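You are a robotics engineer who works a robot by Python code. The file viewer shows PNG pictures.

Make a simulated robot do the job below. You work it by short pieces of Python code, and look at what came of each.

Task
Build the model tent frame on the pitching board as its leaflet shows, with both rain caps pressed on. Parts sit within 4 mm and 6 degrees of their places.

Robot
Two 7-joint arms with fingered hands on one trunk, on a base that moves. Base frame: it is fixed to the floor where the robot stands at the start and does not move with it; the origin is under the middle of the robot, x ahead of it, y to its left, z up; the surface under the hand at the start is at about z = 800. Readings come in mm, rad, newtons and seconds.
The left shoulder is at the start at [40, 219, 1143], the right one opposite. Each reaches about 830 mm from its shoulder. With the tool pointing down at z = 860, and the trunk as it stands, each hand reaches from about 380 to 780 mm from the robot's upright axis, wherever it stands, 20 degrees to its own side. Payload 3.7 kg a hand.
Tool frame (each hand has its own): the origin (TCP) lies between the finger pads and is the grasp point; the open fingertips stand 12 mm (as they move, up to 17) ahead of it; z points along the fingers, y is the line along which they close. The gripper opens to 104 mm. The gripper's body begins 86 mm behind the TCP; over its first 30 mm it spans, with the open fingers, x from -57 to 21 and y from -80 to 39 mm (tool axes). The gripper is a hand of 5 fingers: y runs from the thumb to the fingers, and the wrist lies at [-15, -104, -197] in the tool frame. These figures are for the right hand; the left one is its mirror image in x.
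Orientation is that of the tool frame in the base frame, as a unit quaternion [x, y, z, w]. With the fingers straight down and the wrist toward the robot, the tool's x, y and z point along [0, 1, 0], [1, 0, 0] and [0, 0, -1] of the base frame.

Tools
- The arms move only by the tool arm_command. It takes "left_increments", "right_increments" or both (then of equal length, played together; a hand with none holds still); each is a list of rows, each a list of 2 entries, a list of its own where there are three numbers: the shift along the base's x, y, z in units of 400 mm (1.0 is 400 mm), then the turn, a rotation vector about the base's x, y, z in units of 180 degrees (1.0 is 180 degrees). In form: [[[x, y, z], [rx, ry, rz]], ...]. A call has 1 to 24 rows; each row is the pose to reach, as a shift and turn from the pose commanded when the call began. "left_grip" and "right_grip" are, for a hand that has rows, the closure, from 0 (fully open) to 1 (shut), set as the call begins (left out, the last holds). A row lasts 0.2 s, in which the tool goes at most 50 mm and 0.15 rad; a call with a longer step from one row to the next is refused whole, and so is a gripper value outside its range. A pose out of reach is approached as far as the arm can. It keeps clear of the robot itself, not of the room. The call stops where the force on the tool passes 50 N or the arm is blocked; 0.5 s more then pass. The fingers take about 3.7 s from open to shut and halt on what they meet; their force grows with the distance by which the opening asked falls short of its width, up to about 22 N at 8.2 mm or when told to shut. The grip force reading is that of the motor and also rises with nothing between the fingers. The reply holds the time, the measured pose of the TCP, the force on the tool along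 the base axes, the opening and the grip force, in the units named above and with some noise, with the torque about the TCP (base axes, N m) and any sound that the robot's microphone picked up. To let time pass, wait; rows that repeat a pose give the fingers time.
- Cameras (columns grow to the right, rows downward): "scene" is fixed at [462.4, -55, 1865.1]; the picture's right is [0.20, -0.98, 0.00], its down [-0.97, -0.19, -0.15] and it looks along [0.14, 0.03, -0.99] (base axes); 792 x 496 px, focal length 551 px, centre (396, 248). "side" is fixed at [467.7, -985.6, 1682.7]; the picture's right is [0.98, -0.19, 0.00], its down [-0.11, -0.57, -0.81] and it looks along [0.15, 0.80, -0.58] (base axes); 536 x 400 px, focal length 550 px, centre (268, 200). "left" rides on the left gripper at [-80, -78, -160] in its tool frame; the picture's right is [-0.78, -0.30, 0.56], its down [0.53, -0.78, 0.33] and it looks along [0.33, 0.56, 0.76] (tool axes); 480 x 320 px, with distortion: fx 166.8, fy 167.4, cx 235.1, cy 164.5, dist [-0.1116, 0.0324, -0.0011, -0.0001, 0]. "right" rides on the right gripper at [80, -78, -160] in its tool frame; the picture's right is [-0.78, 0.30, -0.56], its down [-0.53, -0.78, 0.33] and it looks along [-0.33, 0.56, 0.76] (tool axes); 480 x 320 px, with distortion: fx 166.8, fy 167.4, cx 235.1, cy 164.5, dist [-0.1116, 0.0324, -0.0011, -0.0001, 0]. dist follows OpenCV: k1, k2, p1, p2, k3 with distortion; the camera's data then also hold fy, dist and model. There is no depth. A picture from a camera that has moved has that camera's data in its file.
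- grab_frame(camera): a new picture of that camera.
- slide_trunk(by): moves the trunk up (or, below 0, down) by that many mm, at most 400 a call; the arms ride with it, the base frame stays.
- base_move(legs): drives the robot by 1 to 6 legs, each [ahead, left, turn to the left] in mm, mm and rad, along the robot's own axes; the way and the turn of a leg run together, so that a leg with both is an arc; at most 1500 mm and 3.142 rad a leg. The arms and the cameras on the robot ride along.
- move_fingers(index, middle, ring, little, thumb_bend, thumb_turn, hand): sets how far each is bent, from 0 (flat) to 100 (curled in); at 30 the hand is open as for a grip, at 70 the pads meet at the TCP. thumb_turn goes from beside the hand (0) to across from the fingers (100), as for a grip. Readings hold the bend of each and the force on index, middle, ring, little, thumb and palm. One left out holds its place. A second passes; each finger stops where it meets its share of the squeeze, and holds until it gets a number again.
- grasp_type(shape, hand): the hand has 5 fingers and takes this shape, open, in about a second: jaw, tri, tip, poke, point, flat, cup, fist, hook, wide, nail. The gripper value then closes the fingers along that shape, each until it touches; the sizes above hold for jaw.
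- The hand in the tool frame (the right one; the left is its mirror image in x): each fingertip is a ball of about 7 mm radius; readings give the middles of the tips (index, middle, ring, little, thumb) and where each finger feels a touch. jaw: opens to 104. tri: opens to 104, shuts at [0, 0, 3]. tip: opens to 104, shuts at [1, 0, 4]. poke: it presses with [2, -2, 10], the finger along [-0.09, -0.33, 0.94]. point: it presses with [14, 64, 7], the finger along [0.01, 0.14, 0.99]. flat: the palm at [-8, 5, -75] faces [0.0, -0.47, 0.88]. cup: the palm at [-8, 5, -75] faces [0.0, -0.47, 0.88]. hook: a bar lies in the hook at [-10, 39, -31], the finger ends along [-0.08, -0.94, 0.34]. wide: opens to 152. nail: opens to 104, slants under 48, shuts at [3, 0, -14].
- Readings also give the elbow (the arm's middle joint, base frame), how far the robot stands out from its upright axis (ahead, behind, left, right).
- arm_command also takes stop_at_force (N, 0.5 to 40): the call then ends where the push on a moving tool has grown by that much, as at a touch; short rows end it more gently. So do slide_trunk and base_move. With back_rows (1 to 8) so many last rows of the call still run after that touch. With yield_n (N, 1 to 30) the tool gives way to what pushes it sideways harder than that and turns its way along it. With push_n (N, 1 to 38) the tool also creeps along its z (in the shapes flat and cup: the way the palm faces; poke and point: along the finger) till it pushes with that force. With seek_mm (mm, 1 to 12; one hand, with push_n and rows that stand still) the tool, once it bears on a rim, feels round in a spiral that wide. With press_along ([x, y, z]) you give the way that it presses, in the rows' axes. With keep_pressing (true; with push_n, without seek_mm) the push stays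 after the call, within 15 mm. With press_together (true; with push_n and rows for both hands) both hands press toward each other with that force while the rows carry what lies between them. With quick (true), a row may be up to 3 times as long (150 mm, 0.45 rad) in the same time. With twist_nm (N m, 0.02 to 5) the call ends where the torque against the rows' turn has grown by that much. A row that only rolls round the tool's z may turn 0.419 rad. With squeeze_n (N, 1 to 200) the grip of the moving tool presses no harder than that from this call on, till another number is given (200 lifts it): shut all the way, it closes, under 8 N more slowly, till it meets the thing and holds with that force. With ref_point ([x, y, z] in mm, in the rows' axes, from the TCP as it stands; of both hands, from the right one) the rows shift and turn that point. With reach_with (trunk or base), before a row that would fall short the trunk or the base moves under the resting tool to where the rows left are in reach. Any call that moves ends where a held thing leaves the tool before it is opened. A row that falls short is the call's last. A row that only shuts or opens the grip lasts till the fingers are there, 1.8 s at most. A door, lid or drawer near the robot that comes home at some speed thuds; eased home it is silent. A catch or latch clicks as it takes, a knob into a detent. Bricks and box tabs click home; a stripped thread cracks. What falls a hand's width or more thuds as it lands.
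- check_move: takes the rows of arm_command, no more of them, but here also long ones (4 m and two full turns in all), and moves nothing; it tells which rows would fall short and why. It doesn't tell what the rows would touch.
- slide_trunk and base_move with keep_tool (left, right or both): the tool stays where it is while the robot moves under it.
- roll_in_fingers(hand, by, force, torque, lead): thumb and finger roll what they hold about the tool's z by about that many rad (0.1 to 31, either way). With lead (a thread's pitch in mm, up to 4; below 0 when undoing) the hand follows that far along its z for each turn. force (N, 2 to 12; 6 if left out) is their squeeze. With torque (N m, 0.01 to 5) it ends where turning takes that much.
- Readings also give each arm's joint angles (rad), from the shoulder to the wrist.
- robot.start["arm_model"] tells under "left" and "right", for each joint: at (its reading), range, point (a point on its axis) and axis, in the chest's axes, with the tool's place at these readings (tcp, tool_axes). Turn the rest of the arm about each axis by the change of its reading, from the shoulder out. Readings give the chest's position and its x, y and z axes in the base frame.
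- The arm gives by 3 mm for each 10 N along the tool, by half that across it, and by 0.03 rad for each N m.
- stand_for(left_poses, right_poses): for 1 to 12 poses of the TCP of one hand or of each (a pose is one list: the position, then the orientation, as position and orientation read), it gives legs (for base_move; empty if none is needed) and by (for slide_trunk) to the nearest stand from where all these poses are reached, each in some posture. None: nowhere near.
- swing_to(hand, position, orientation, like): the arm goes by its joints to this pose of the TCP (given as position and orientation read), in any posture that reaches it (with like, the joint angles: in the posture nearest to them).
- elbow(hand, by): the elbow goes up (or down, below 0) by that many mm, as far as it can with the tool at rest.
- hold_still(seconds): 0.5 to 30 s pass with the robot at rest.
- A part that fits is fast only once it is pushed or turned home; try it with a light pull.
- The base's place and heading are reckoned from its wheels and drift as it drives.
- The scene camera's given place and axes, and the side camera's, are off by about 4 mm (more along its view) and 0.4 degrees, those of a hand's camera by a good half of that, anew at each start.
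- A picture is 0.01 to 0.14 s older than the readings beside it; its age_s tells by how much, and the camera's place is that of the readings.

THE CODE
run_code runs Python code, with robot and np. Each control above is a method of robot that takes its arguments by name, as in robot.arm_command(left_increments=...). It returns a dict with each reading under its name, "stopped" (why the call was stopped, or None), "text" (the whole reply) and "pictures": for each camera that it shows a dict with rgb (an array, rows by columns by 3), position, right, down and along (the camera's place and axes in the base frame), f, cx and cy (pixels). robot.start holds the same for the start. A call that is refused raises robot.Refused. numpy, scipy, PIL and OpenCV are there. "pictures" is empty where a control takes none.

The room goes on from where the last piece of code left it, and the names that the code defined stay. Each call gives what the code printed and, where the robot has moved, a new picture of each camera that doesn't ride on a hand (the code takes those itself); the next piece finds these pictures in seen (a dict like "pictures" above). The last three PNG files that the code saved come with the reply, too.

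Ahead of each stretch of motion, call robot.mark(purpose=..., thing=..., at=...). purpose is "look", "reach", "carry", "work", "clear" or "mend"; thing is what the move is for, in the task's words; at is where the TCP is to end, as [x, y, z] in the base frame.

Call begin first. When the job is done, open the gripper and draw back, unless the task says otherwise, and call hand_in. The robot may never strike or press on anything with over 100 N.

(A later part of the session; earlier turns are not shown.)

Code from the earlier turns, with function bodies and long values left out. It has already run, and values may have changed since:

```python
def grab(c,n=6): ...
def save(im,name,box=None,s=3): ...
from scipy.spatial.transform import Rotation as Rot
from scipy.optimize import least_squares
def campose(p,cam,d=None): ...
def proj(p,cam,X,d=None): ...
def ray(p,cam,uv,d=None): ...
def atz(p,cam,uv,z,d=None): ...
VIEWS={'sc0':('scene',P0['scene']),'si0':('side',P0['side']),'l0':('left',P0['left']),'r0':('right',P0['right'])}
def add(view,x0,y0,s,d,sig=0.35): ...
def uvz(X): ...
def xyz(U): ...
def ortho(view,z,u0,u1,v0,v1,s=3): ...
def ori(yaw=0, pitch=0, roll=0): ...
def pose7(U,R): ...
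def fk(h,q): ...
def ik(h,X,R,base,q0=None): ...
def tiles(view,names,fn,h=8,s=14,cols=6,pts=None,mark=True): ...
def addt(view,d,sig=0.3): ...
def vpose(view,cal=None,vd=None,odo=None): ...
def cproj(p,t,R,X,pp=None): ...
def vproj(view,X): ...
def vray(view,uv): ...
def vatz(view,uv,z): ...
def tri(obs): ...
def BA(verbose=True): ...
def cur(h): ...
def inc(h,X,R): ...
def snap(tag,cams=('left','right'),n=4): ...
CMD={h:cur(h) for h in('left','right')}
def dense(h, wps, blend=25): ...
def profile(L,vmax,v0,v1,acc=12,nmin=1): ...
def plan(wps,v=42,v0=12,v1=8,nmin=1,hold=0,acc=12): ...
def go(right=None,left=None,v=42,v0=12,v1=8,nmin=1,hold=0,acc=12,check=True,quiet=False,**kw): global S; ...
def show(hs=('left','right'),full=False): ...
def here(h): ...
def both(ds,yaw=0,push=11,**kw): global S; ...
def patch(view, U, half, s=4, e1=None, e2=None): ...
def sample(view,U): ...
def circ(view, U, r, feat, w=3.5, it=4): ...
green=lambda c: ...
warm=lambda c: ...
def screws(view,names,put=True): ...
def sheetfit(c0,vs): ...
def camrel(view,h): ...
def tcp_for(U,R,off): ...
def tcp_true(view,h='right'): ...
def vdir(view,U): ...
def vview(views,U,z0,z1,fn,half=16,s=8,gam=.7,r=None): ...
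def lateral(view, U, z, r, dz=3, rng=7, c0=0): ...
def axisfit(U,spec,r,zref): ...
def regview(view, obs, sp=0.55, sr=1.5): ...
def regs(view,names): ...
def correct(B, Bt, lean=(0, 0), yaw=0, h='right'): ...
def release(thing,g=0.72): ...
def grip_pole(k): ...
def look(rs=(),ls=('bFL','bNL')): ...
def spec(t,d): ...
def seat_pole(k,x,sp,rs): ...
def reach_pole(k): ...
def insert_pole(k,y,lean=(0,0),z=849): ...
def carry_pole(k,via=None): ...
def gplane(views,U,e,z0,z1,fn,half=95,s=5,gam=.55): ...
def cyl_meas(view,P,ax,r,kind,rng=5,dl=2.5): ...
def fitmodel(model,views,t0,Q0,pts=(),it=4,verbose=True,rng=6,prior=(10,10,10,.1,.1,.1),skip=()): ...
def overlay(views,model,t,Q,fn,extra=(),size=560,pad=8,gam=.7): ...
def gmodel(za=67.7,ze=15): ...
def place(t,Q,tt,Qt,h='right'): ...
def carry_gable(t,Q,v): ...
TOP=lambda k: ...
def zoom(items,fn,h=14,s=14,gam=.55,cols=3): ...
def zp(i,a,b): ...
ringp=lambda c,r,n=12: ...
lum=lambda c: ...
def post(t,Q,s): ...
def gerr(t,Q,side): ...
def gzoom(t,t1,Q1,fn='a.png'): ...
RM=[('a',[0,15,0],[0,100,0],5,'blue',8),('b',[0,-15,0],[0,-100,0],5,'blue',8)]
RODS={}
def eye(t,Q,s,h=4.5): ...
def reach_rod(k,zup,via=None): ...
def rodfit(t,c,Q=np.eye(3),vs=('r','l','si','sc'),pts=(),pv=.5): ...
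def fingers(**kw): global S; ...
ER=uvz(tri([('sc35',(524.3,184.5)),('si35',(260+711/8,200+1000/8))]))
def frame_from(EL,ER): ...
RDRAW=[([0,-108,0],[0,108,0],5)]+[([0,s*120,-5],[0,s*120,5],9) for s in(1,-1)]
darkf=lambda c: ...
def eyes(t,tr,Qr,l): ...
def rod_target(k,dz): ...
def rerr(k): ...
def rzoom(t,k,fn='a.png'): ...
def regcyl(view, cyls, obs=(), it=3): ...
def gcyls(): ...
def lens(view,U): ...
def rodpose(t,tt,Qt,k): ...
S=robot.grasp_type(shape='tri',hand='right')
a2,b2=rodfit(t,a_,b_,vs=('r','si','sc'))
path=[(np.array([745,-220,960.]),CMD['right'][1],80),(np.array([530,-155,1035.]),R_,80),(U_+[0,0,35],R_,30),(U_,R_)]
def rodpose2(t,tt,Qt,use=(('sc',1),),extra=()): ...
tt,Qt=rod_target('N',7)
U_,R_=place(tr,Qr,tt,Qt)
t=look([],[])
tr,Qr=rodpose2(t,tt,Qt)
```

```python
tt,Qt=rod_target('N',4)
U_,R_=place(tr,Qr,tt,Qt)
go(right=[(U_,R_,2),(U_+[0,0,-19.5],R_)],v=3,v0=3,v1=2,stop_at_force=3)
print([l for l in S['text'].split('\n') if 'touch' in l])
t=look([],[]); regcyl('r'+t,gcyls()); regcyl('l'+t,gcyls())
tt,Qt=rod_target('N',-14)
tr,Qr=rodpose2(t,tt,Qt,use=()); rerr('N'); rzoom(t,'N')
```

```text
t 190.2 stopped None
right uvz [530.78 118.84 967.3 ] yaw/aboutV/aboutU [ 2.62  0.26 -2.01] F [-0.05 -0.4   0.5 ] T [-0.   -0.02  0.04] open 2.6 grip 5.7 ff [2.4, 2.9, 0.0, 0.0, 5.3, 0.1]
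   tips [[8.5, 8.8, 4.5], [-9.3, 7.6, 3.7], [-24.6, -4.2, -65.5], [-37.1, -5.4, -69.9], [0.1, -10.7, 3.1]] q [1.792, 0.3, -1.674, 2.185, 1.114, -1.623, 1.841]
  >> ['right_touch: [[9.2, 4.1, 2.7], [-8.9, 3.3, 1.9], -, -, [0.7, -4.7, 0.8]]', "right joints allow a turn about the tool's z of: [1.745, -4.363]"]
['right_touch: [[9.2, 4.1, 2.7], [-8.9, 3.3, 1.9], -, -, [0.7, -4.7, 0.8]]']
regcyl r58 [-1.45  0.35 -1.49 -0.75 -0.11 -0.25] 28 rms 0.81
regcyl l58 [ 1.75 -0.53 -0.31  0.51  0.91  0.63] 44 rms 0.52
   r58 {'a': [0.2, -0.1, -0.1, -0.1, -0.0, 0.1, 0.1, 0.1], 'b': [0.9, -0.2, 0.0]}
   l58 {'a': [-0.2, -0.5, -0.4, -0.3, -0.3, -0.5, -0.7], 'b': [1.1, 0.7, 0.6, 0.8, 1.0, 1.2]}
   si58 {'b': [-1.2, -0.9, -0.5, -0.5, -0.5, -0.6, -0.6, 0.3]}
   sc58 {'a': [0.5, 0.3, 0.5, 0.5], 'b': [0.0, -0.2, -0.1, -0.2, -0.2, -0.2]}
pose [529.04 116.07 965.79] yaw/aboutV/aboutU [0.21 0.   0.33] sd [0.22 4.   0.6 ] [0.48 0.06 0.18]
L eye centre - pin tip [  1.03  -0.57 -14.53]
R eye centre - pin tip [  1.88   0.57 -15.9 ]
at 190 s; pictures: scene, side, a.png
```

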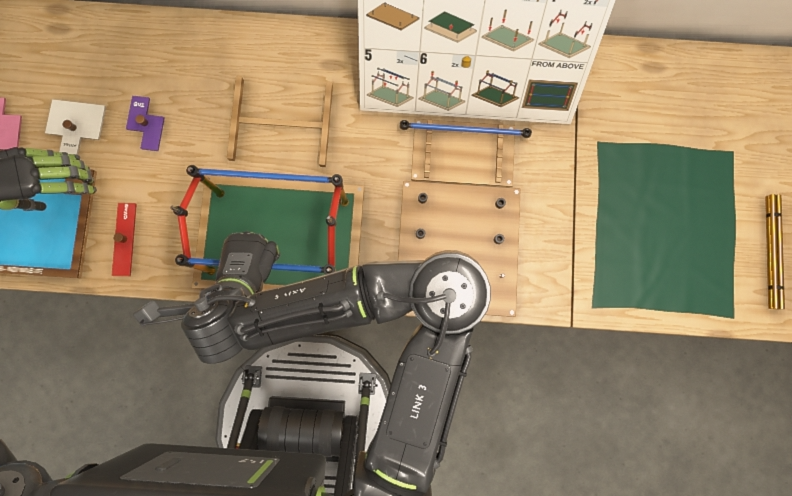

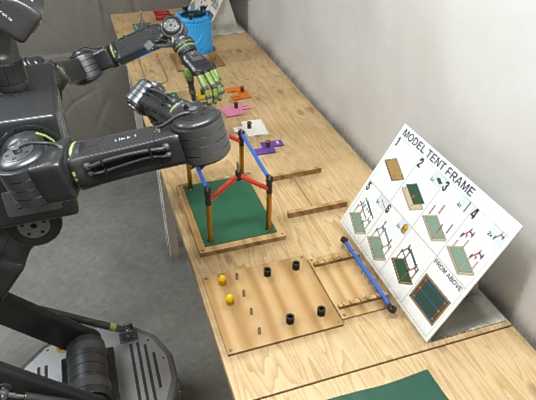

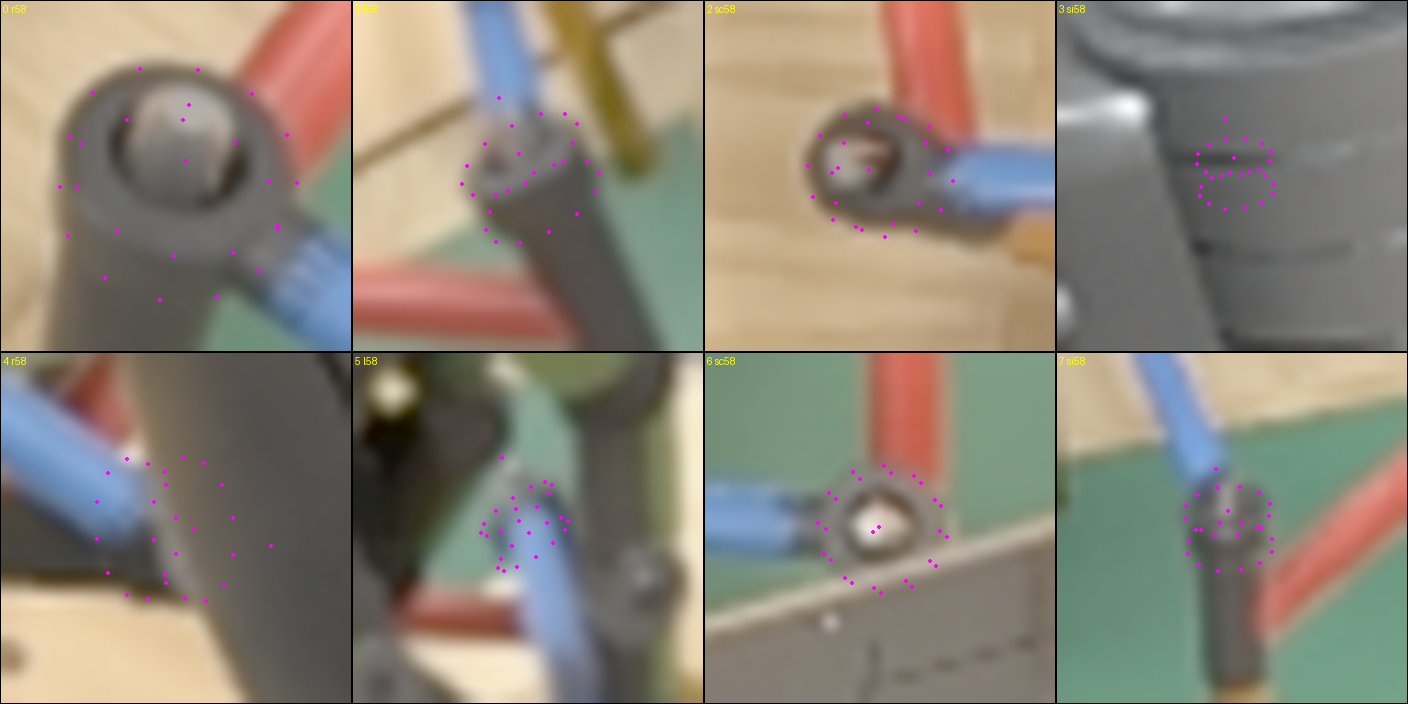

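```python
print(uvz(ori(0,5)@[0,0,1.]))
R3=ori(0,4)
T=tcp_for(RODS['r3'][0],R3,[0,-.7,3.2])
P0=here('right').copy()
path=[(P0+[0,0,70],CMD['right'][1],40),(np.array([545,-110,1040.]),ori(0),90),(np.array([790,-225,950.]),R3,60),(T+[-1,0,45],R3,20),(T+[0,0,20],R3)]
rows,end=plan(dict(left=None,right=path),42,8,6,1,0,12); print(len(rows['right_increments']), robot.check_move(**rows)['text'])
release('blue pole',0.83)
print(S['right_fingertips'],S['right_opening'],S['right_finger forces'])
```

```text
[ 0.09  0.   -1.  ]
20 every row is in reach
right fingertips at the last pose, as now bent (base frame): [[866.0, -106.0, 841.0], [867.0, -124.0, 841.0], [853.0, -142.0, 910.0], [853.0, -154.0, 913.0], [847.0, -118.0, 840.0]]
  >> ['left_mean force: [-0.08, -0.33, 0.03]', 'right_mean force: [-0.1, 0.06, -0.05]', "right joints allow a turn about the tool's z of: [1.745, -4.363]"]
[[8.9, 15.6, 3.9], [-8.6, 15.6, 4.0], [-24.7, -5.9, -56.5], [-36.4, -7.3, -63.7], [0.4, -17.3, 3.0]] 17.4 [0.0, 0.0, 0.0, 0.0, 0.0, 0.0]
at 192 s; pictures: scene, side
```

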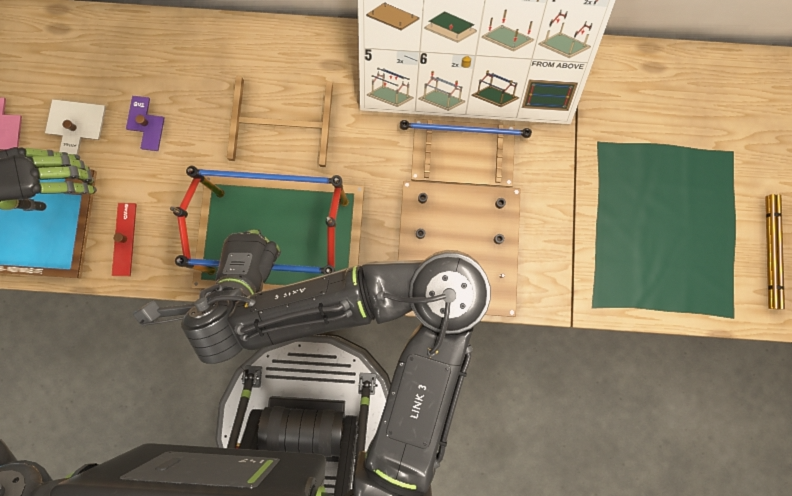

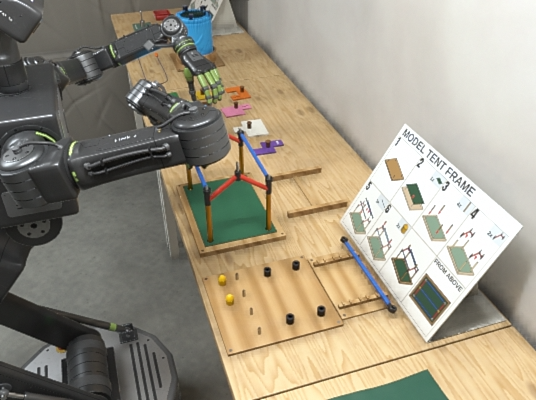

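```python
robot.mark(purpose='reach',thing='blue pole',at=xyz(T).tolist())
path=[(P0+[0,0,75],CMD['right'][1],40),(np.array([540,-115,1045.]),ori(0),90),(np.array([790,-225,950.]),R3,60),(T+[-1,0,45],R3,20),(T+[0,0,20],R3)]
go(right=path,v=42,v0=8,v1=6,acc=12)
t=look([],[])
a_,b_=rodfit(t,RODS['r3'][0],vs=('r','si','sc'))
tt_,Rt_=tcp_true('r'+t); print(uvz(tt_),here('right'), Rt_.T@(xyz(a_)-tt_))
overlay(['r'+t,'si'+t,'sc'+t],RDRAW,a_,b_,'a.png')
regcyl('l'+t,gcyls())
for k in 'NF':
    tt,Qt=rod_target(k,-14); tr,Qr=fitmodel(RM,[v+t for v in('l','si','sc')],tt,Qt,prior=(10,.5,10,.1,.001,.1),rng=4); rerr(k)
```

```text
t 196.6 stopped None
right uvz [ 835.59 -230.23  844.8 ] yaw/aboutV/aboutU [ 0.34 -3.91  0.22] F [-0.44  0.46 -0.2 ] T [0.   0.02 0.02] open 17.0 grip 0.0 ff [0.1, 0.0, 0.0, 0.1, 0.0, 0.1]
   tips [[8.9, 15.6, 3.9], [-8.6, 15.6, 4.0], [-24.8, -7.3, -55.2], [-37.2, -8.4, -62.4], [0.4, -17.3, 3.0]] q [1.401, 0.74, -1.623, 1.002, 1.285, -0.682, 0.417]
  >> ["right joints allow a turn about the tool's z of: [1.396, -0.698]"]
   r59 {'a': [0.3, 0.2, 0.2, 0.1, 0.0, -0.0, 0.1, -0.1], 'b': [0.5]}
   si59 {'a': [-2.0], 'b': [0.5, 0.5, 0.1, -0.1, 0.2, -0.1, -0.4, -0.2]}
   sc59 {'a': [0.0, -0.0, -0.0, -0.2, -0.1, -0.1, 0.1, -0.1], 'b': [-0.1, 0.0]}
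pose [ 836.51 -228.45  823.78] yaw/aboutV/aboutU [0.65 0.01 1.94] sd [0.71 0.5  1.46] [1.19 0.06 0.57]
[ 835.46 -230.47  845.19] [ 835.46 -228.45  844.44] [ 1.94 -0.39 21.43]
regcyl l59 [ 1.29 -0.25  0.19 -0.33  1.13  0.1 ] 48 rms 0.43
   l59 {'a': [0.1, 0.1, 0.1, 0.2, 0.2, 0.3, 0.2, 0.2], 'b': [0.3, 0.5, 0.3, 0.3, 0.5, 0.5, 0.2, -0.1]}
   si59 {'a': [0.2, 0.5, 0.4, 0.1, -0.2, -0.5, -0.5, -0.5], 'b': [-0.1, -0.1, -0.0, -0.1, -0.1, -0.1, -0.1, 0.1]}
   sc59 {'a': [0.2, 0.1, 0.1, 0.0, -0.1, -0.3, -0.1, -0.3], 'b': [-0.1, -0.1, 0.0, -0.1, -0.0, -0.2, -0.0, -0.1]}
pose [527.68 116.07 968.6 ] yaw/aboutV/aboutU [0.08 0.   0.44] sd [0.21 0.5  1.21] [1.1  0.06 0.19]
L eye centre - pin tip [ -0.04  -0.57 -11.48]
R eye centre - pin tip [  0.24   0.57 -13.32]
   l59 {'a': [-0.3, -0.1, 0.1, -0.1, -0.0, -0.2, -0.0, 0.4], 'b': [0.4, -0.3, -0.8, -0.8, -0.6, 0.0, 0.1, 0.7]}
   si59 {'a': [0.5, 0.1, 0.1, 0.1, 0.1, 0.0, -0.5, -0.6], 'b': [0.2, 0.1, 0.1, 0.1, 0.1, 0.2, 0.1, 0.2]}
   sc59 {'a': [-0.1, 0.1, 0.0, 0.1, -0.0, 0.0, 0.1, -0.0], 'b': [-0.0, -0.0, -0.0, -0.1, -0.0, -0.1, 0.0, -0.1]}
pose [677.66 116.19 967.98] yaw/aboutV/aboutU [ 0.03 -0.   -0.11] sd [0.18 0.5  0.37] [0.33 0.06 0.16]
L eye centre - pin tip [  0.03  -0.8  -13.25]
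R eye centre - pin tip [  0.12   0.8  -12.79]
at 197 s; pictures: scene, side, a.png
```

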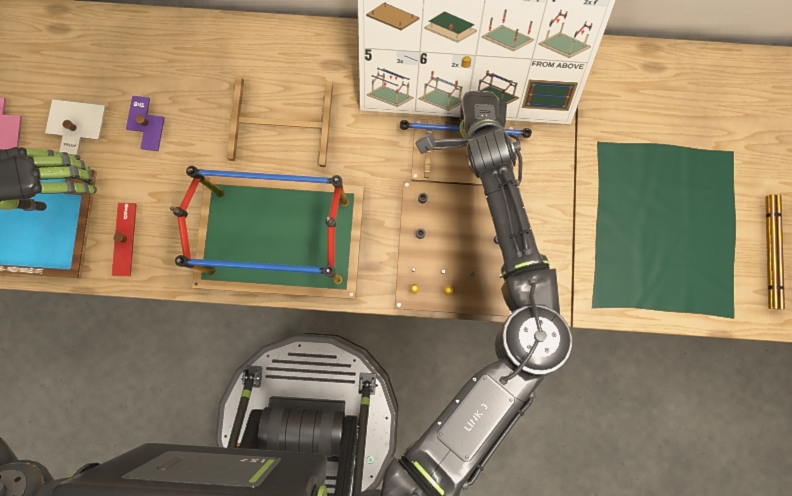

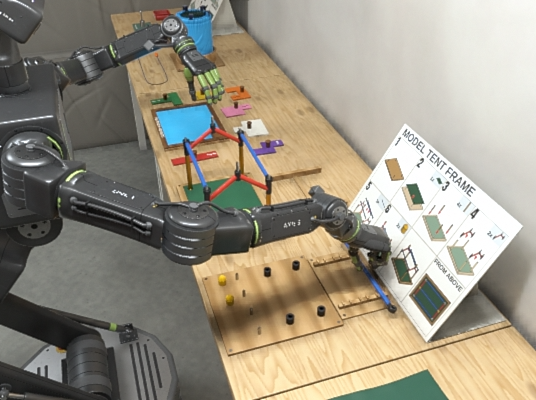

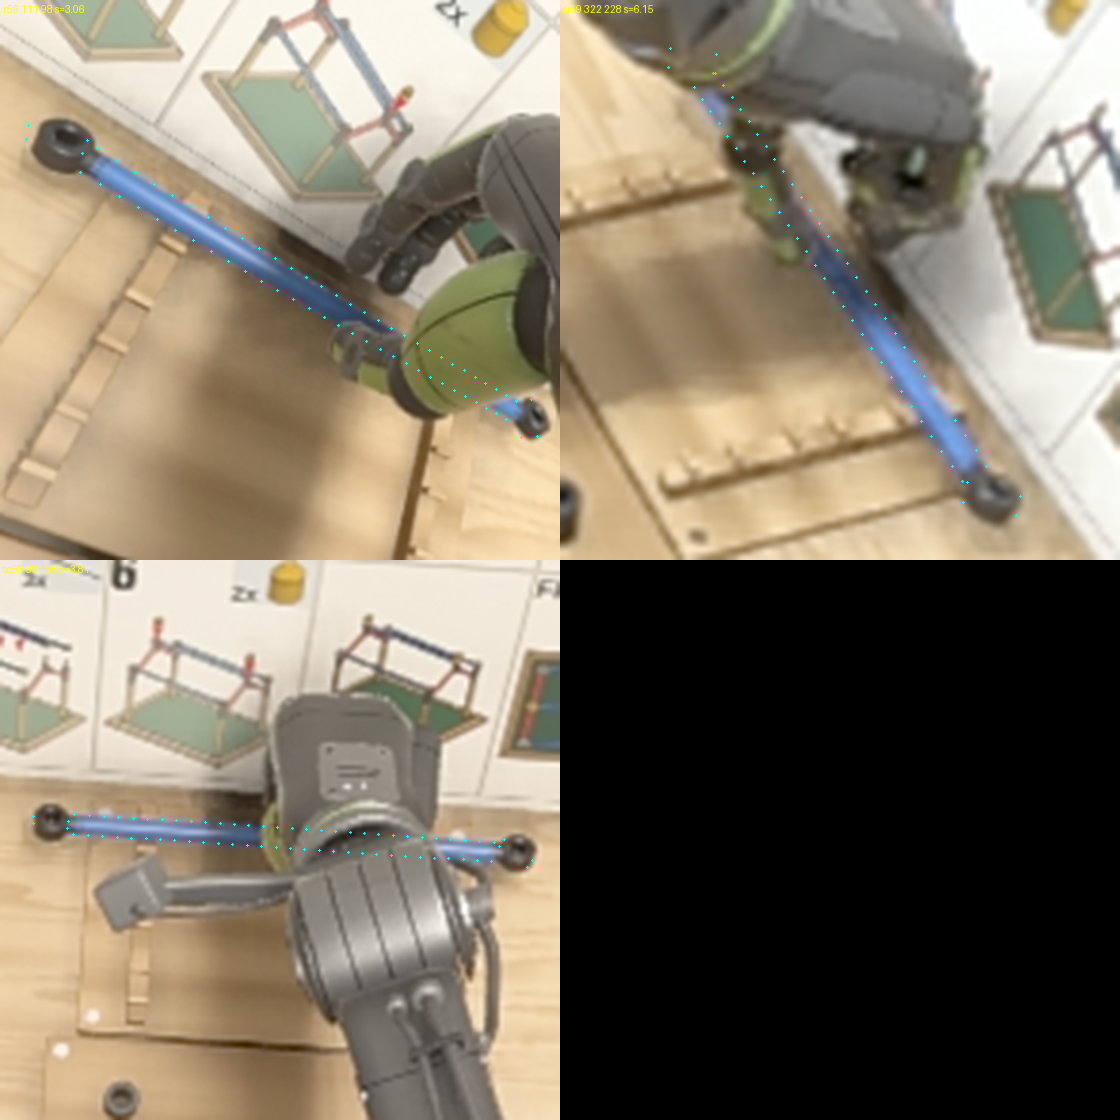

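```python
tr,Qr=RODS['r3']
zoom([(v+t,eye(tr,Qr,s)) for v,s in [('r',1),('sc',1),('r',-1),('sc',-1),('si',-1)]],'b.png',h=16,s=11,cols=3)
T2=T+np.array([0.2,1.6,-0.6])
go(right=[(T2+[0,0,10],R3,4),(T2,R3)],v=8,v0=6,v1=3,stop_at_force=4)
t=look([],[])
tt_,Rt_=tcp_true('r'+t); print(uvz(tt_),here('right'), Rt_.T@(xyz(RODS['r3'][0])-tt_))
save(VIEWS['r'+t][1]['rgb'],'a.png',(120,60,400,300),3)
```

```text
t 198.0 stopped None
right uvz [ 834.53 -227.57  824.9 ] yaw/aboutV/aboutU [ 0.34 -3.91  0.22] F [ 0.71  0.01 -0.3 ] T [ 0.03 -0.01  0.  ] open 17.0 grip 0.0 ff [0.1, 0.1, 0.0, 0.1, 0.0, 0.1]
   tips [[8.9, 15.6, 3.9], [-8.6, 15.6, 4.0], [-24.8, -7.3, -55.2], [-37.2, -8.4, -62.4], [0.4, -17.3, 3.0]] q [1.363, 0.726, -1.623, 0.983, 1.265, -0.646, 0.428]
  >> ["right joints allow a turn about the tool's z of: [1.396, 0.0]"]
[ 834.21 -226.48  823.79] [ 835.66 -226.85  823.84] [-1.99  0.58  2.63]
at 198 s; pictures: scene, side, b.png, a.png
```

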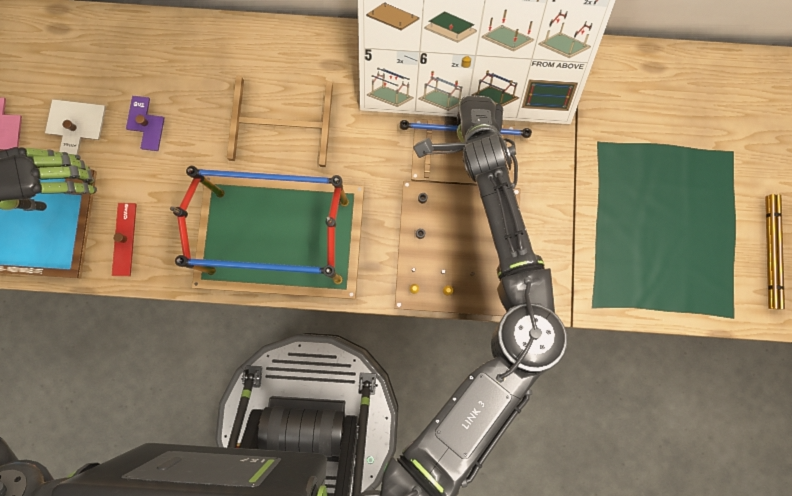

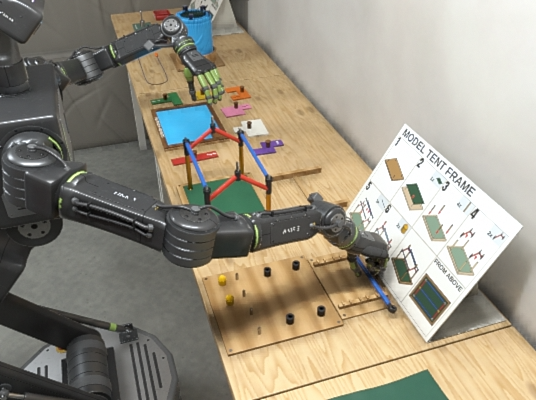

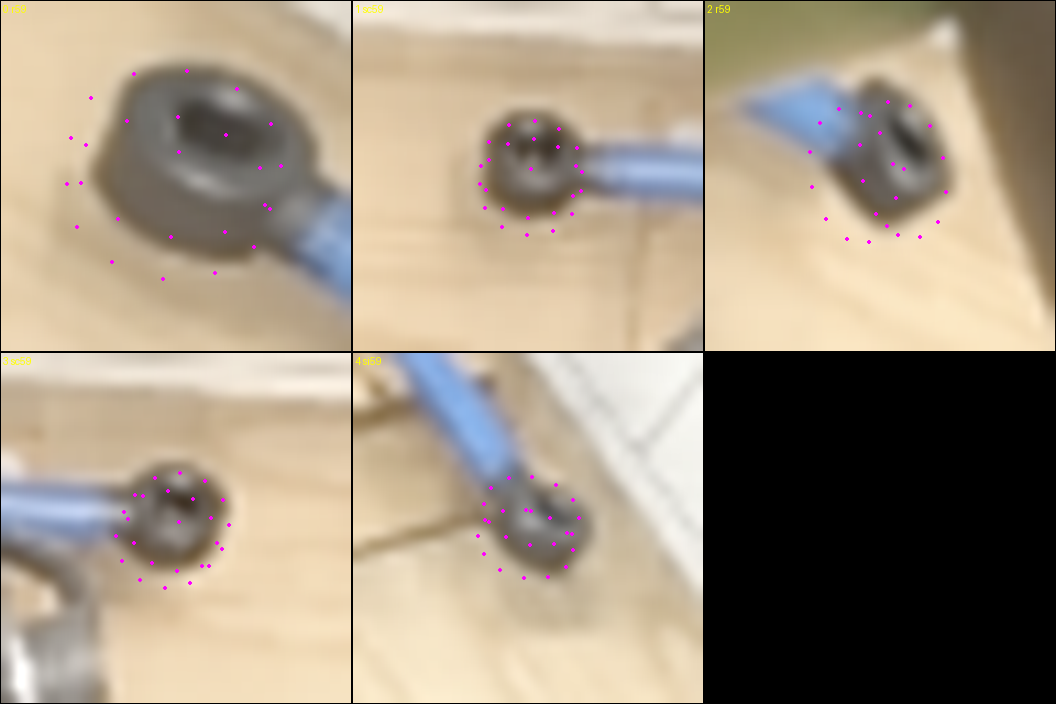

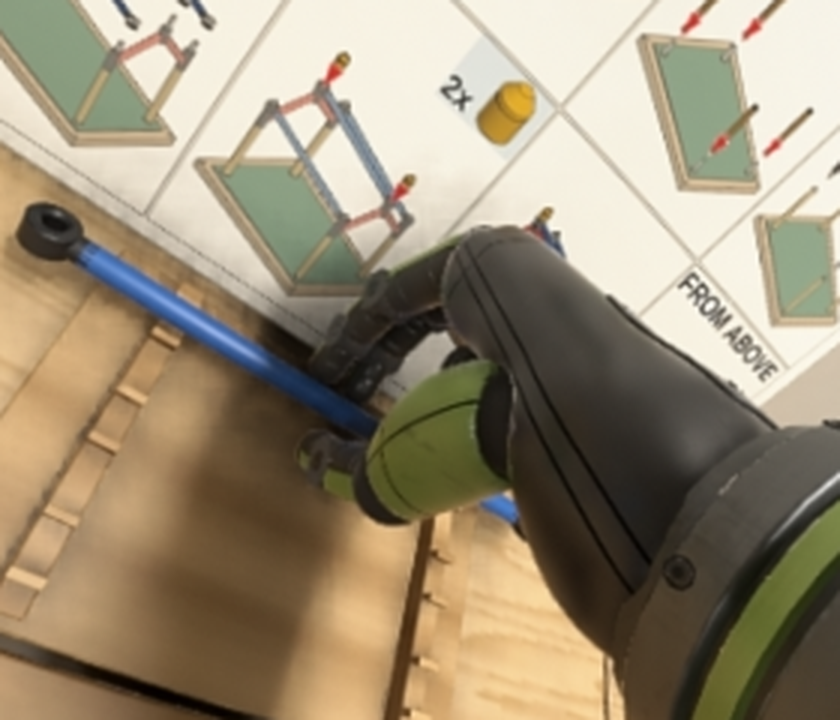

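```python
from scipy.spatial import ConvexHull
from scipy.ndimage import map_coordinates
def eyepts(c,Q,s,r,z,n=48):
    th=np.linspace(0,2*np.pi,n,endpoint=False); return c+(np.stack([r*np.cos(th),s*120+r*np.sin(th),z+0*th],1))@Q.T
def eyedraw(items,fn,h=16,s=14,cols=3):
    zoom([(v,list(eyepts(c,Q,sg,9,4.3,24))+list(eyepts(c,Q,sg,9,-4.3,24))+list(eyepts(c,Q,sg,4.9,5,16))) for v,c,Q,sg in items],fn,h=h,s=s,cols=cols)
c3,Q3=fitmodel(RM,['r59','sc59','si59','r60','sc60','si60','sc58','si58'],RODS['r3'][0],np.eye(3),prior=(10,.5,.3,.003,.001,.1),rng=6,verbose=False); print(c3,Rot.from_matrix(Q3).as_euler('zyx',degrees=True))
def rolled(Q,a): return Q@Rot.from_euler('y',a,degrees=True).as_matrix()
eyedraw([(v,c3,rolled(Q3,a),sg) for a in(8,16,24) for v,sg in[('r60',1),('r59',1),('r59',-1),('sc58',1)]],'a.png',h=15,s=11,cols=4)
tt,Qt=rod_target('M',13)
for p in (20,28):
    rows,end=plan(dict(left=None,right=[(here('right')+[0,0,40],R3,20),(np.array([740,-215,1060.]),ori(0,10),80),(tt+[0,0,40],ori(0,p),30),(tt+[0,0,-30],ori(0,p))]),45,10,6,1,0,12); print(robot.check_move(**rows)['text'][:200])
```

```text
[ 837.48 -228.45  821.2 ] [-0.07  0.   -0.02]
every row is in reach
right fingertips at the last pose, as now bent (base frame): [[597.0, 205.0, 1015.0], [599.0, 188.0, 1015.0], [560.0, 166.0, 1063.0], [558.0, 154.0, 1069.0], [567.0, 192.0, 1005.
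every row is in reach
right fingertips at the last pose, as now bent (base frame): [[597.0, 205.0, 1018.0], [599.0, 187.0, 1018.0], [554.0, 165.0, 1059.0], [550.0, 153.0, 1064.0], [568.0, 192.0, 1003.
at 198 s; pictures: scene, side, a.png
```

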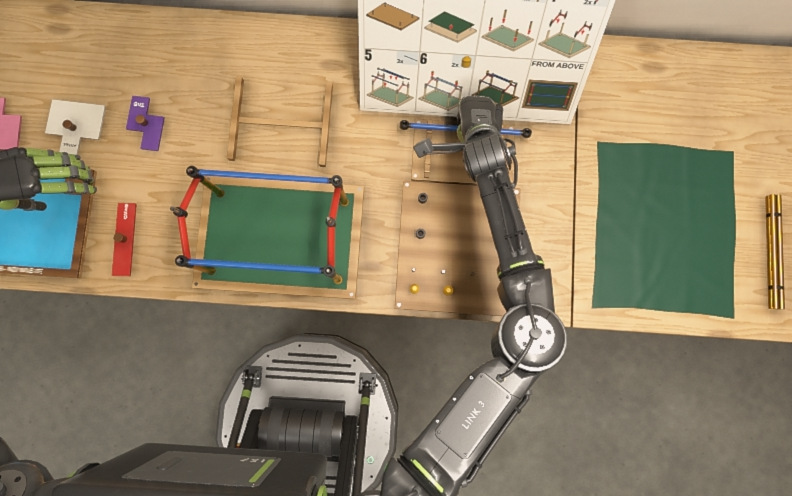

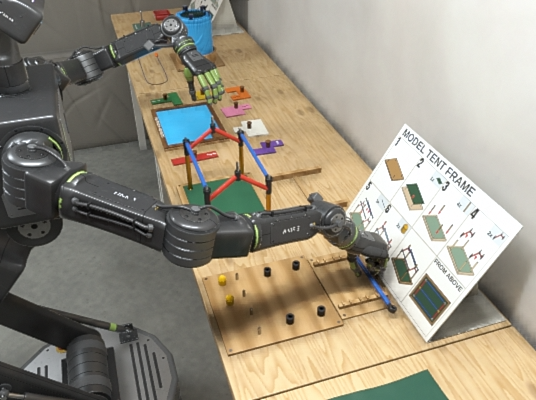

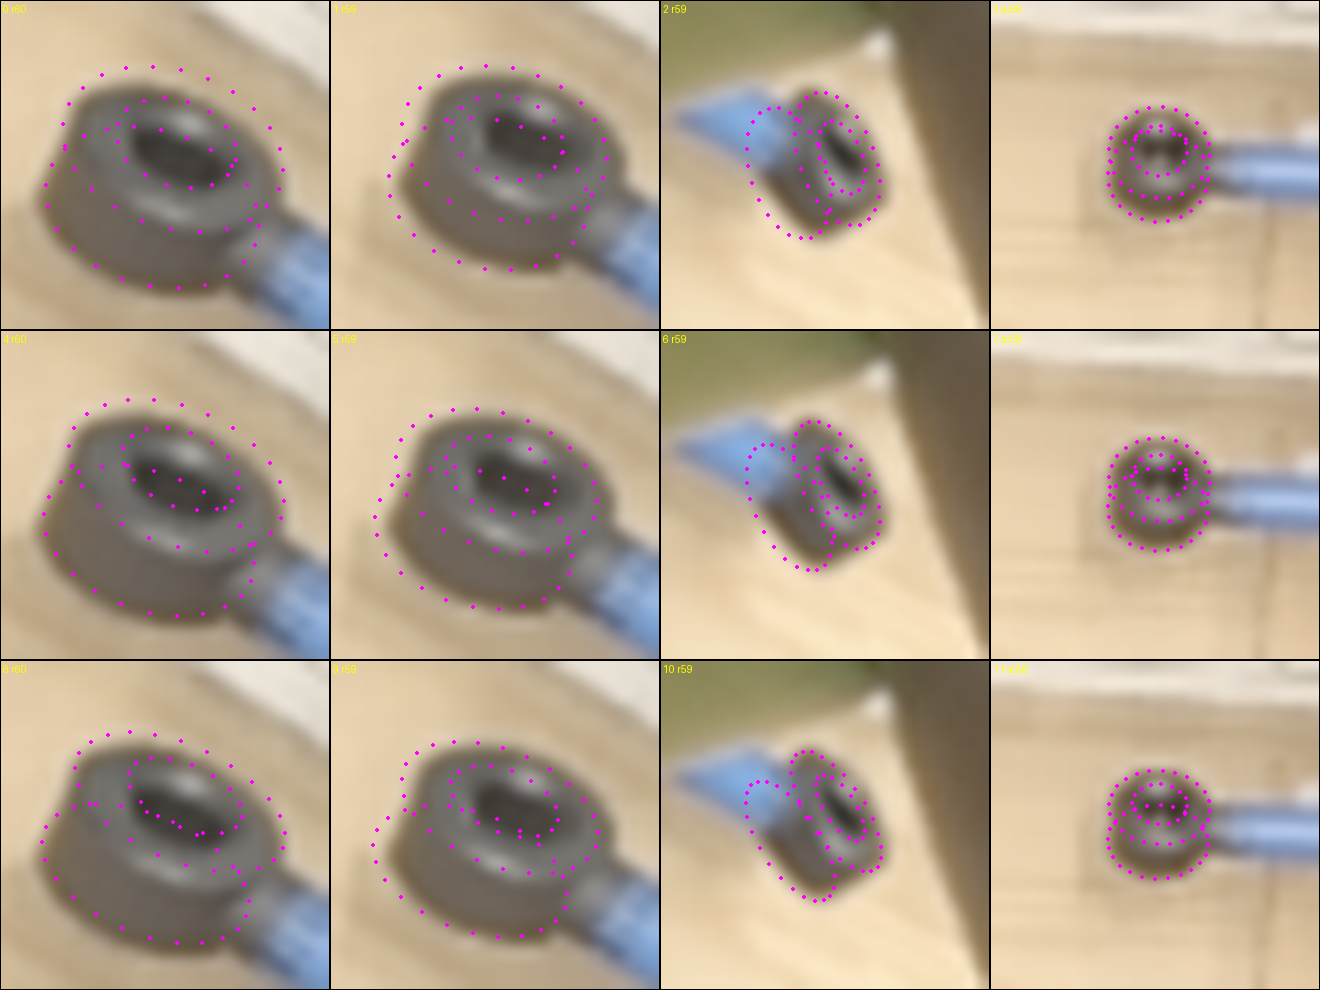

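```python
go(right=[(here('right')+[1.8,-1,-0.5],R3)],nmin=1,hold=4,right_grip=1.0,squeeze_n=6,check=False)
t=look([],[])
def eyefit(view,c,Q,s=1,a0=0,fixr=False,verbose=True):
    # outer outline of an eye against the picture: pixel offset, roll, radius, half height
    im=VIEWS[view][1]['rgb'].astype(float).max(2); x=np.array([0,0,a0,9,4.3])
    def outline(x,D):
        Qa=rolled(Q,x[2]); p=vproj(view,xyz(np.vstack([eyepts(c,Qa,s,x[3],x[4],96),eyepts(c,Qa,s,x[3],-x[4],96)])))+x[:2]
        eq=ConvexHull(p).equations; den=D@eq[:,:2].T; tt=-(eq[:,:2]@c0+eq[:,2])/np.where(den>1e-6,den,np.nan); return np.nanmin(tt,1)
    cc=vproj(view,xyz(c+Q@[0,s*120,0])); dr=vproj(view,xyz(c+Q@[0,s*110,0]))-cc; ar=np.arctan2(dr[1],dr[0])
    th=ar+np.radians(np.linspace(42,318,50)); D=np.stack([np.cos(th),np.sin(th)],1)
    for it in range(4):
        c0=cc+x[:2]; r0=outline(x,D); w=3 if it<2 else 1.8; dd=np.linspace(-w,w,31); P=c0+D[:,None]*(r0[:,None]+dd)[...,None]
        I=map_coordinates(im,[P[...,1]-.5,P[...,0]-.5],order=3); g=np.maximum(np.diff(I,axis=1),0)**2; re=r0+(g*(dd[1:]+dd[:-1])/2).sum(1)/(g.sum(1)+1e-9); wt=np.sqrt(np.minimum(g.sum(1)/np.median(g.sum(1)),1))
        f=least_squares(lambda y:np.r_[(outline(y,D)-re)*wt,(y[3]-ER[0])*(30 if fixr else .01),(y[4]-ER[1])*(30 if fixr else .01)],x,loss='soft_l1',f_scale=.2,diff_step=None,x_scale=[1,1,10,1,1]); x=f.x
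    if verbose: print(view,s,'off',x[:2],'roll %.1f r %.2f h %.2f rms %.2f'%(x[2],x[3],x[4],np.sqrt(np.mean(f.fun**2))))
    return x,cc+x[:2]
ER=[9,4.3]
eyefit('r53',np.array([797.3,-234.3,821.2]),np.eye(3));eyefit('r52',np.array([797.3,-234.3,821.2]),np.eye(3))
eyefit('r53',c3,Q3,a0=15)
for v in('r59','r60','r61'): eyefit(v,c3,Q3,a0=15)
```

```text
t 199.5 stopped None
right uvz [ 837.08 -228.92  824.  ] yaw/aboutV/aboutU [ 0.35 -3.83  0.14] F [-0.04 -0.3   0.2 ] T [-0.01  0.01  0.05] open 2.9 grip 5.5 ff [3.3, 3.6, 0.0, 0.0, 6.5, 0.0]
   tips [[8.7, 10.4, 4.2], [-8.9, 9.4, 3.9], [-24.5, -7.1, -61.3], [-35.3, -7.6, -67.2], [0.3, -10.4, 2.8]] q [1.36, 0.716, -1.618, 0.958, 1.279, -0.644, 0.407]
  >> ['left_mean force: [0.11, -0.01, 0.2]', 'right_mean force: [-0.01, -0.04, 0.16]', 'right_touch: [[9.1, 5.4, 2.9], [-9.0, 4.4, 2.7], -, -, [-0.5, -5.0, 2.7]]', "right joints allow a turn about the tool's z of: [1.222, 0.0]"]
r53 1 off [-0.86  0.24] roll 10.9 r 9.25 h 4.45 rms 0.08
r52 1 off [-0.07  0.54] roll 9.3 r 9.27 h 4.25 rms 0.07
r53 1 off [-1.37  0.65] roll 8.6 r 9.29 h 4.43 rms 0.08
r59 1 off [1.59 0.45] roll 20.9 r 9.18 h 4.27 rms 0.09
r60 1 off [-0.29  1.19] roll 21.8 r 9.02 h 4.48 rms 0.07
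r61 1 off [1.17 0.46] roll 5.9 r 9.32 h 4.44 rms 0.06
at 199 s; pictures: scene, side
```

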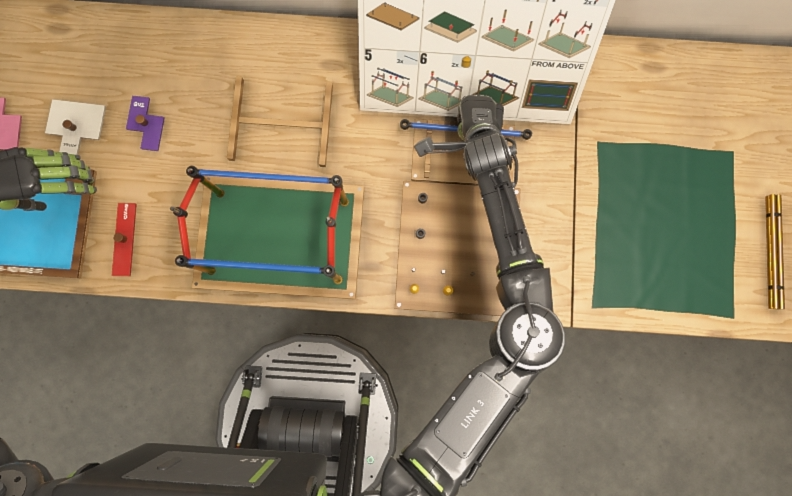

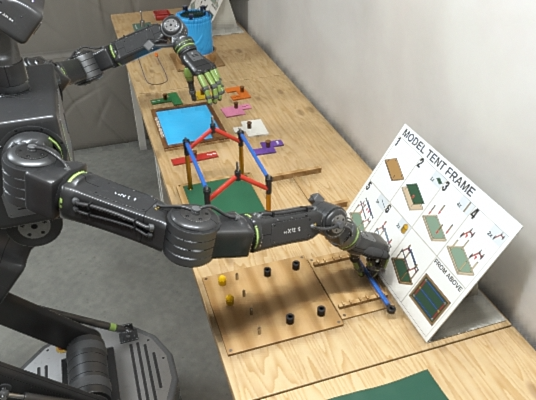

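```python
robot.mark(purpose='carry',thing='blue pole',at=xyz(rod_target('M',-18)[0]).tolist())
P0=here('right').copy()
go(right=[(P0+[0,0,20],None,10),(P0+[-8,0,45],None)],v=12,v0=3,v1=10,acc=3)
t=look([],[])
a_,b_=rodfit(t,c3+[-9,0,45],vs=('r','si','sc'))
overlay(['r'+t,'si'+t,'sc'+t],RDRAW,a_,b_,'a.png')
x,uv=eyefit('r'+t,a_,b_,a0=5)
eyefit('r55',a2,b2,a0=5)
eyedraw([(v+t,a_,rolled(b_,a),sg) for a in(0,x[2]) for v,sg in[('r',1),('sc',1),('sc',-1),('si',-1)]],'b.png',h=15,s=11,cols=4)
```

```text
t 201.3 stopped None
right uvz [ 829.41 -228.2   869.4 ] yaw/aboutV/aboutU [ 0.34 -3.91  0.22] F [ 0.76  0.4  -0.4 ] T [ 0.02  0.01 -0.01] open 2.8 grip 6.3 ff [3.3, 3.4, 0.0, 0.1, 6.6, 0.0]
   tips [[8.7, 10.4, 4.2], [-8.9, 9.4, 3.9], [-25.6, -5.7, -64.6], [-37.3, -6.0, -69.6], [0.3, -10.4, 2.8]] q [1.454, 0.778, -1.642, 1.077, 1.278, -0.724, 0.454]
  >> ['right_touch: [[9.7, 5.1, 2.5], [-9.0, 4.5, 2.1], -, -, [-0.5, -5.2, 2.8]]', "right joints allow a turn about the tool's z of: [1.396, -0.698]"]
   r62 {'a': [0.5, 0.2, 0.2, 0.2, 0.1, -0.0, -0.1, -0.2], 'b': [-1.1, -1.4]}
   si62 {'b': [0.6, 0.7, 0.6, 0.4, 0.3, 0.2, 0.1]}
   sc62 {'a': [-0.2, 0.0, 0.0, -0.0, -0.1, 0.0, 0.1], 'b': [-0.4, 0.1, 0.0]}
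pose [ 827.29 -228.46  871.6 ] yaw/aboutV/aboutU [0.67 0.03 5.45] sd [0.71 0.5  1.44] [1.12 0.06 0.55]
r62 1 off [2.8  2.65] roll 1.3 r 8.64 h 3.78 rms 0.12
r55 1 off [1.43 1.41] roll 4.2 r 8.92 h 4.21 rms 0.11
at 201 s; pictures: scene, side, a.png, b.png
```

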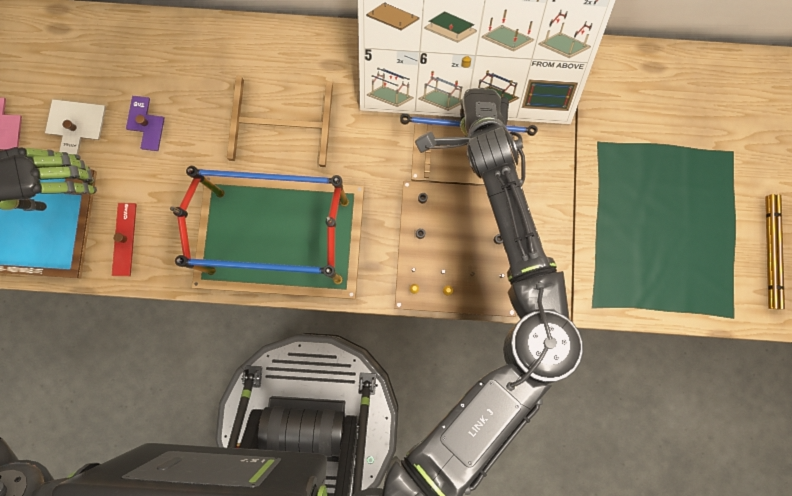

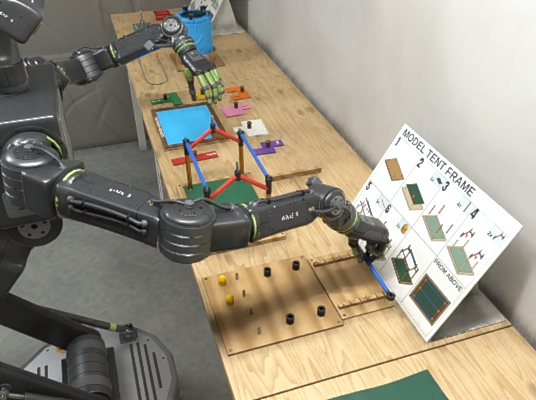

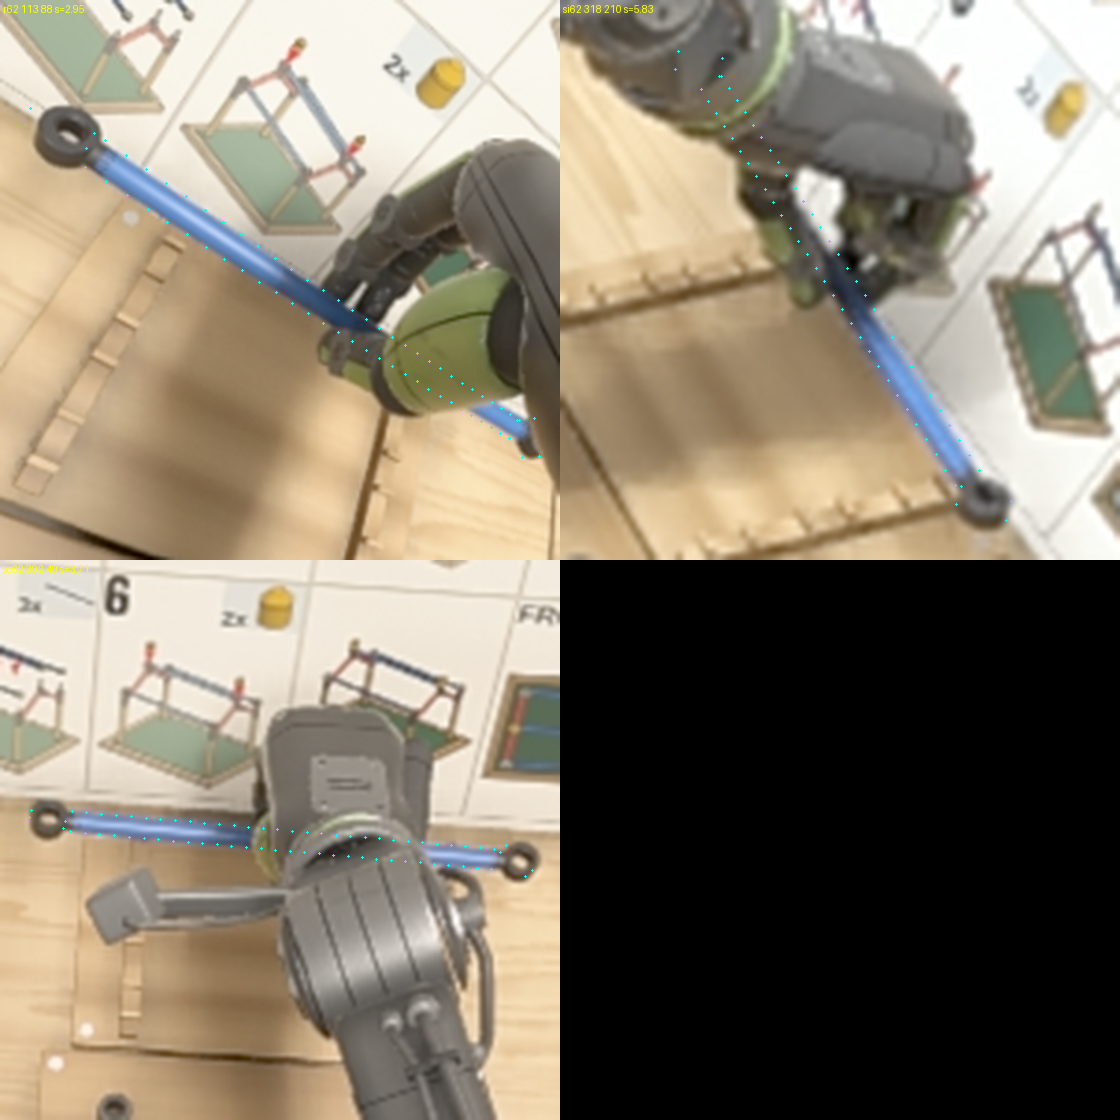

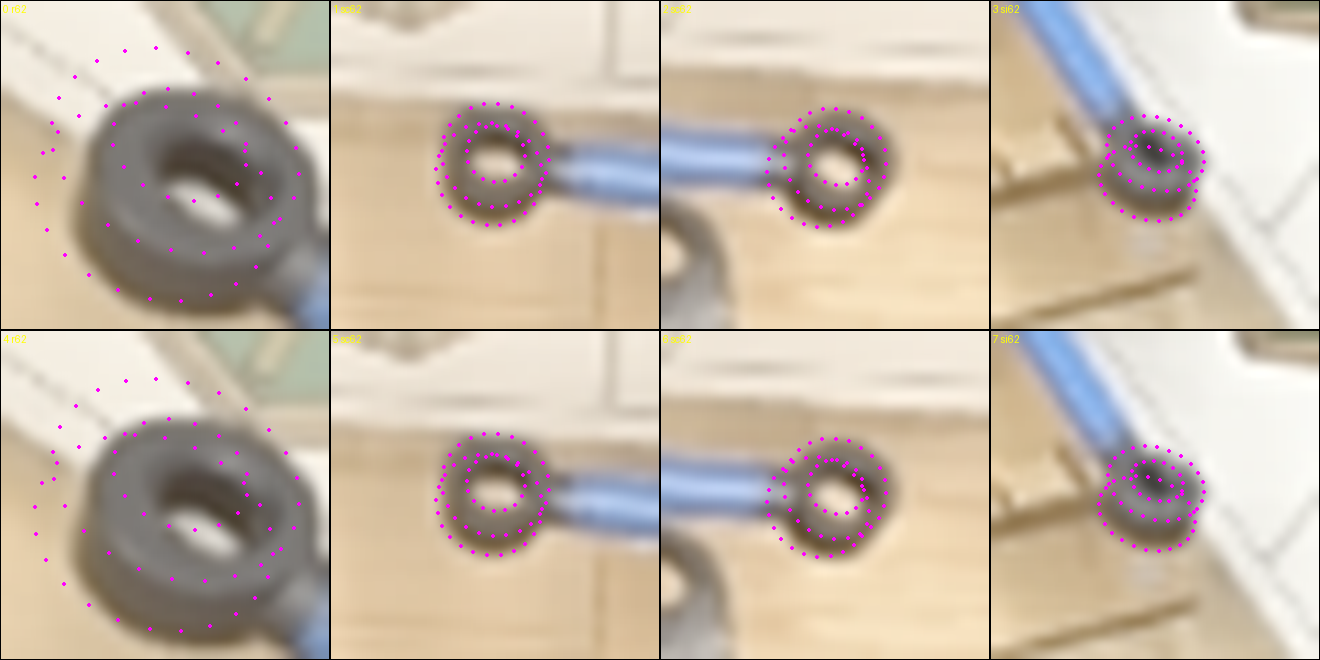

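```python
a_=here('right')+uvz(R3@[-0.5,-.2,2.5]); b_=Rot.from_euler('zyx',[0,2.5,1.8],degrees=True).as_matrix()
tt,Qt=rod_target('M',17)
U_,R_=place(a_,b_,tt,Qt)
path=[(np.array([790,-225,990.]),R3,60),(np.array([690,-170,1082.]),R_,80),(U_+[0,-10,32],R_,30),(U_,R_)]
go(right=path,v=38,v0=10,v1=6,acc=8)
t=look([],[]); regcyl('r'+t,gcyls()); regcyl('l'+t,gcyls())
tr,Qr=rodpose2(t,tt,Qt,use=(('sc',1),('sc',-1))); rerr('M'); rzoom(t,'M'); eyefit('r'+t,tr,Qr)
```

```text
t 205.9 stopped None
right uvz [ 601.68  114.13 1049.  ] yaw/aboutV/aboutU [ 0.21 -6.13 -1.8 ] F [ 0.47 -0.26 -0.6 ] T [-0.01  0.    0.01] open 3.1 grip 6.1 ff [3.3, 3.4, 0.0, 0.0, 6.6, 0.0]
   tips [[8.7, 10.4, 4.2], [-8.9, 9.4, 3.9], [-25.6, -5.7, -64.6], [-37.3, -6.0, -69.6], [0.3, -10.4, 2.8]] q [1.899, 0.337, -1.576, 1.991, 1.147, -1.621, 1.632]
  >> ['right_touch: [[8.8, 5.0, 2.8], [-9.6, 4.1, 2.7], -, -, [0.8, -4.7, 3.0]]', "right joints allow a turn about the tool's z of: [2.094, -4.014]"]
regcyl r63 [ 0.07 -1.1  -1.17 -0.49 -0.08  0.89] 32 rms 1.02
regcyl l63 [ 0.2   0.26  0.01 -0.67  0.54  0.16] 49 rms 0.48
   r63 {'a': [0.7, 0.5, 0.5, 0.5, 0.6, 0.7, 0.7, 0.7], 'b': [-0.1, -0.2]}
   l63 {'a': [-1.0, -0.6, -0.2, -0.1, -0.4, -0.5, -0.3, -0.4]}
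   si63 {'b': [-1.1, -0.1, 0.3, 0.5, 0.5, 0.5, 0.5]}
   sc63 {'a': [-0.1, -0.2, -0.2, -0.6], 'b': [0.1, 0.1, 0.1, 0.1, 0.1, 0.0], 'pt': [0.0, -0.2, -0.0, 0.9]}
pose [ 600.61  114.4  1048.86] yaw/aboutV/aboutU [-0.86  0.   -0.13] sd [0.21 0.24 0.46] [0.28 0.06 0.13]
L eye centre - pin tip [-0.42 -1.96 17.58]
R eye centre - pin tip [-3.96 -0.61 18.13]
r63 1 off [ 0.22 -0.6 ] roll 2.6 r 9.28 h 4.32 rms 0.07
at 206 s; pictures: scene, side, a.png
```

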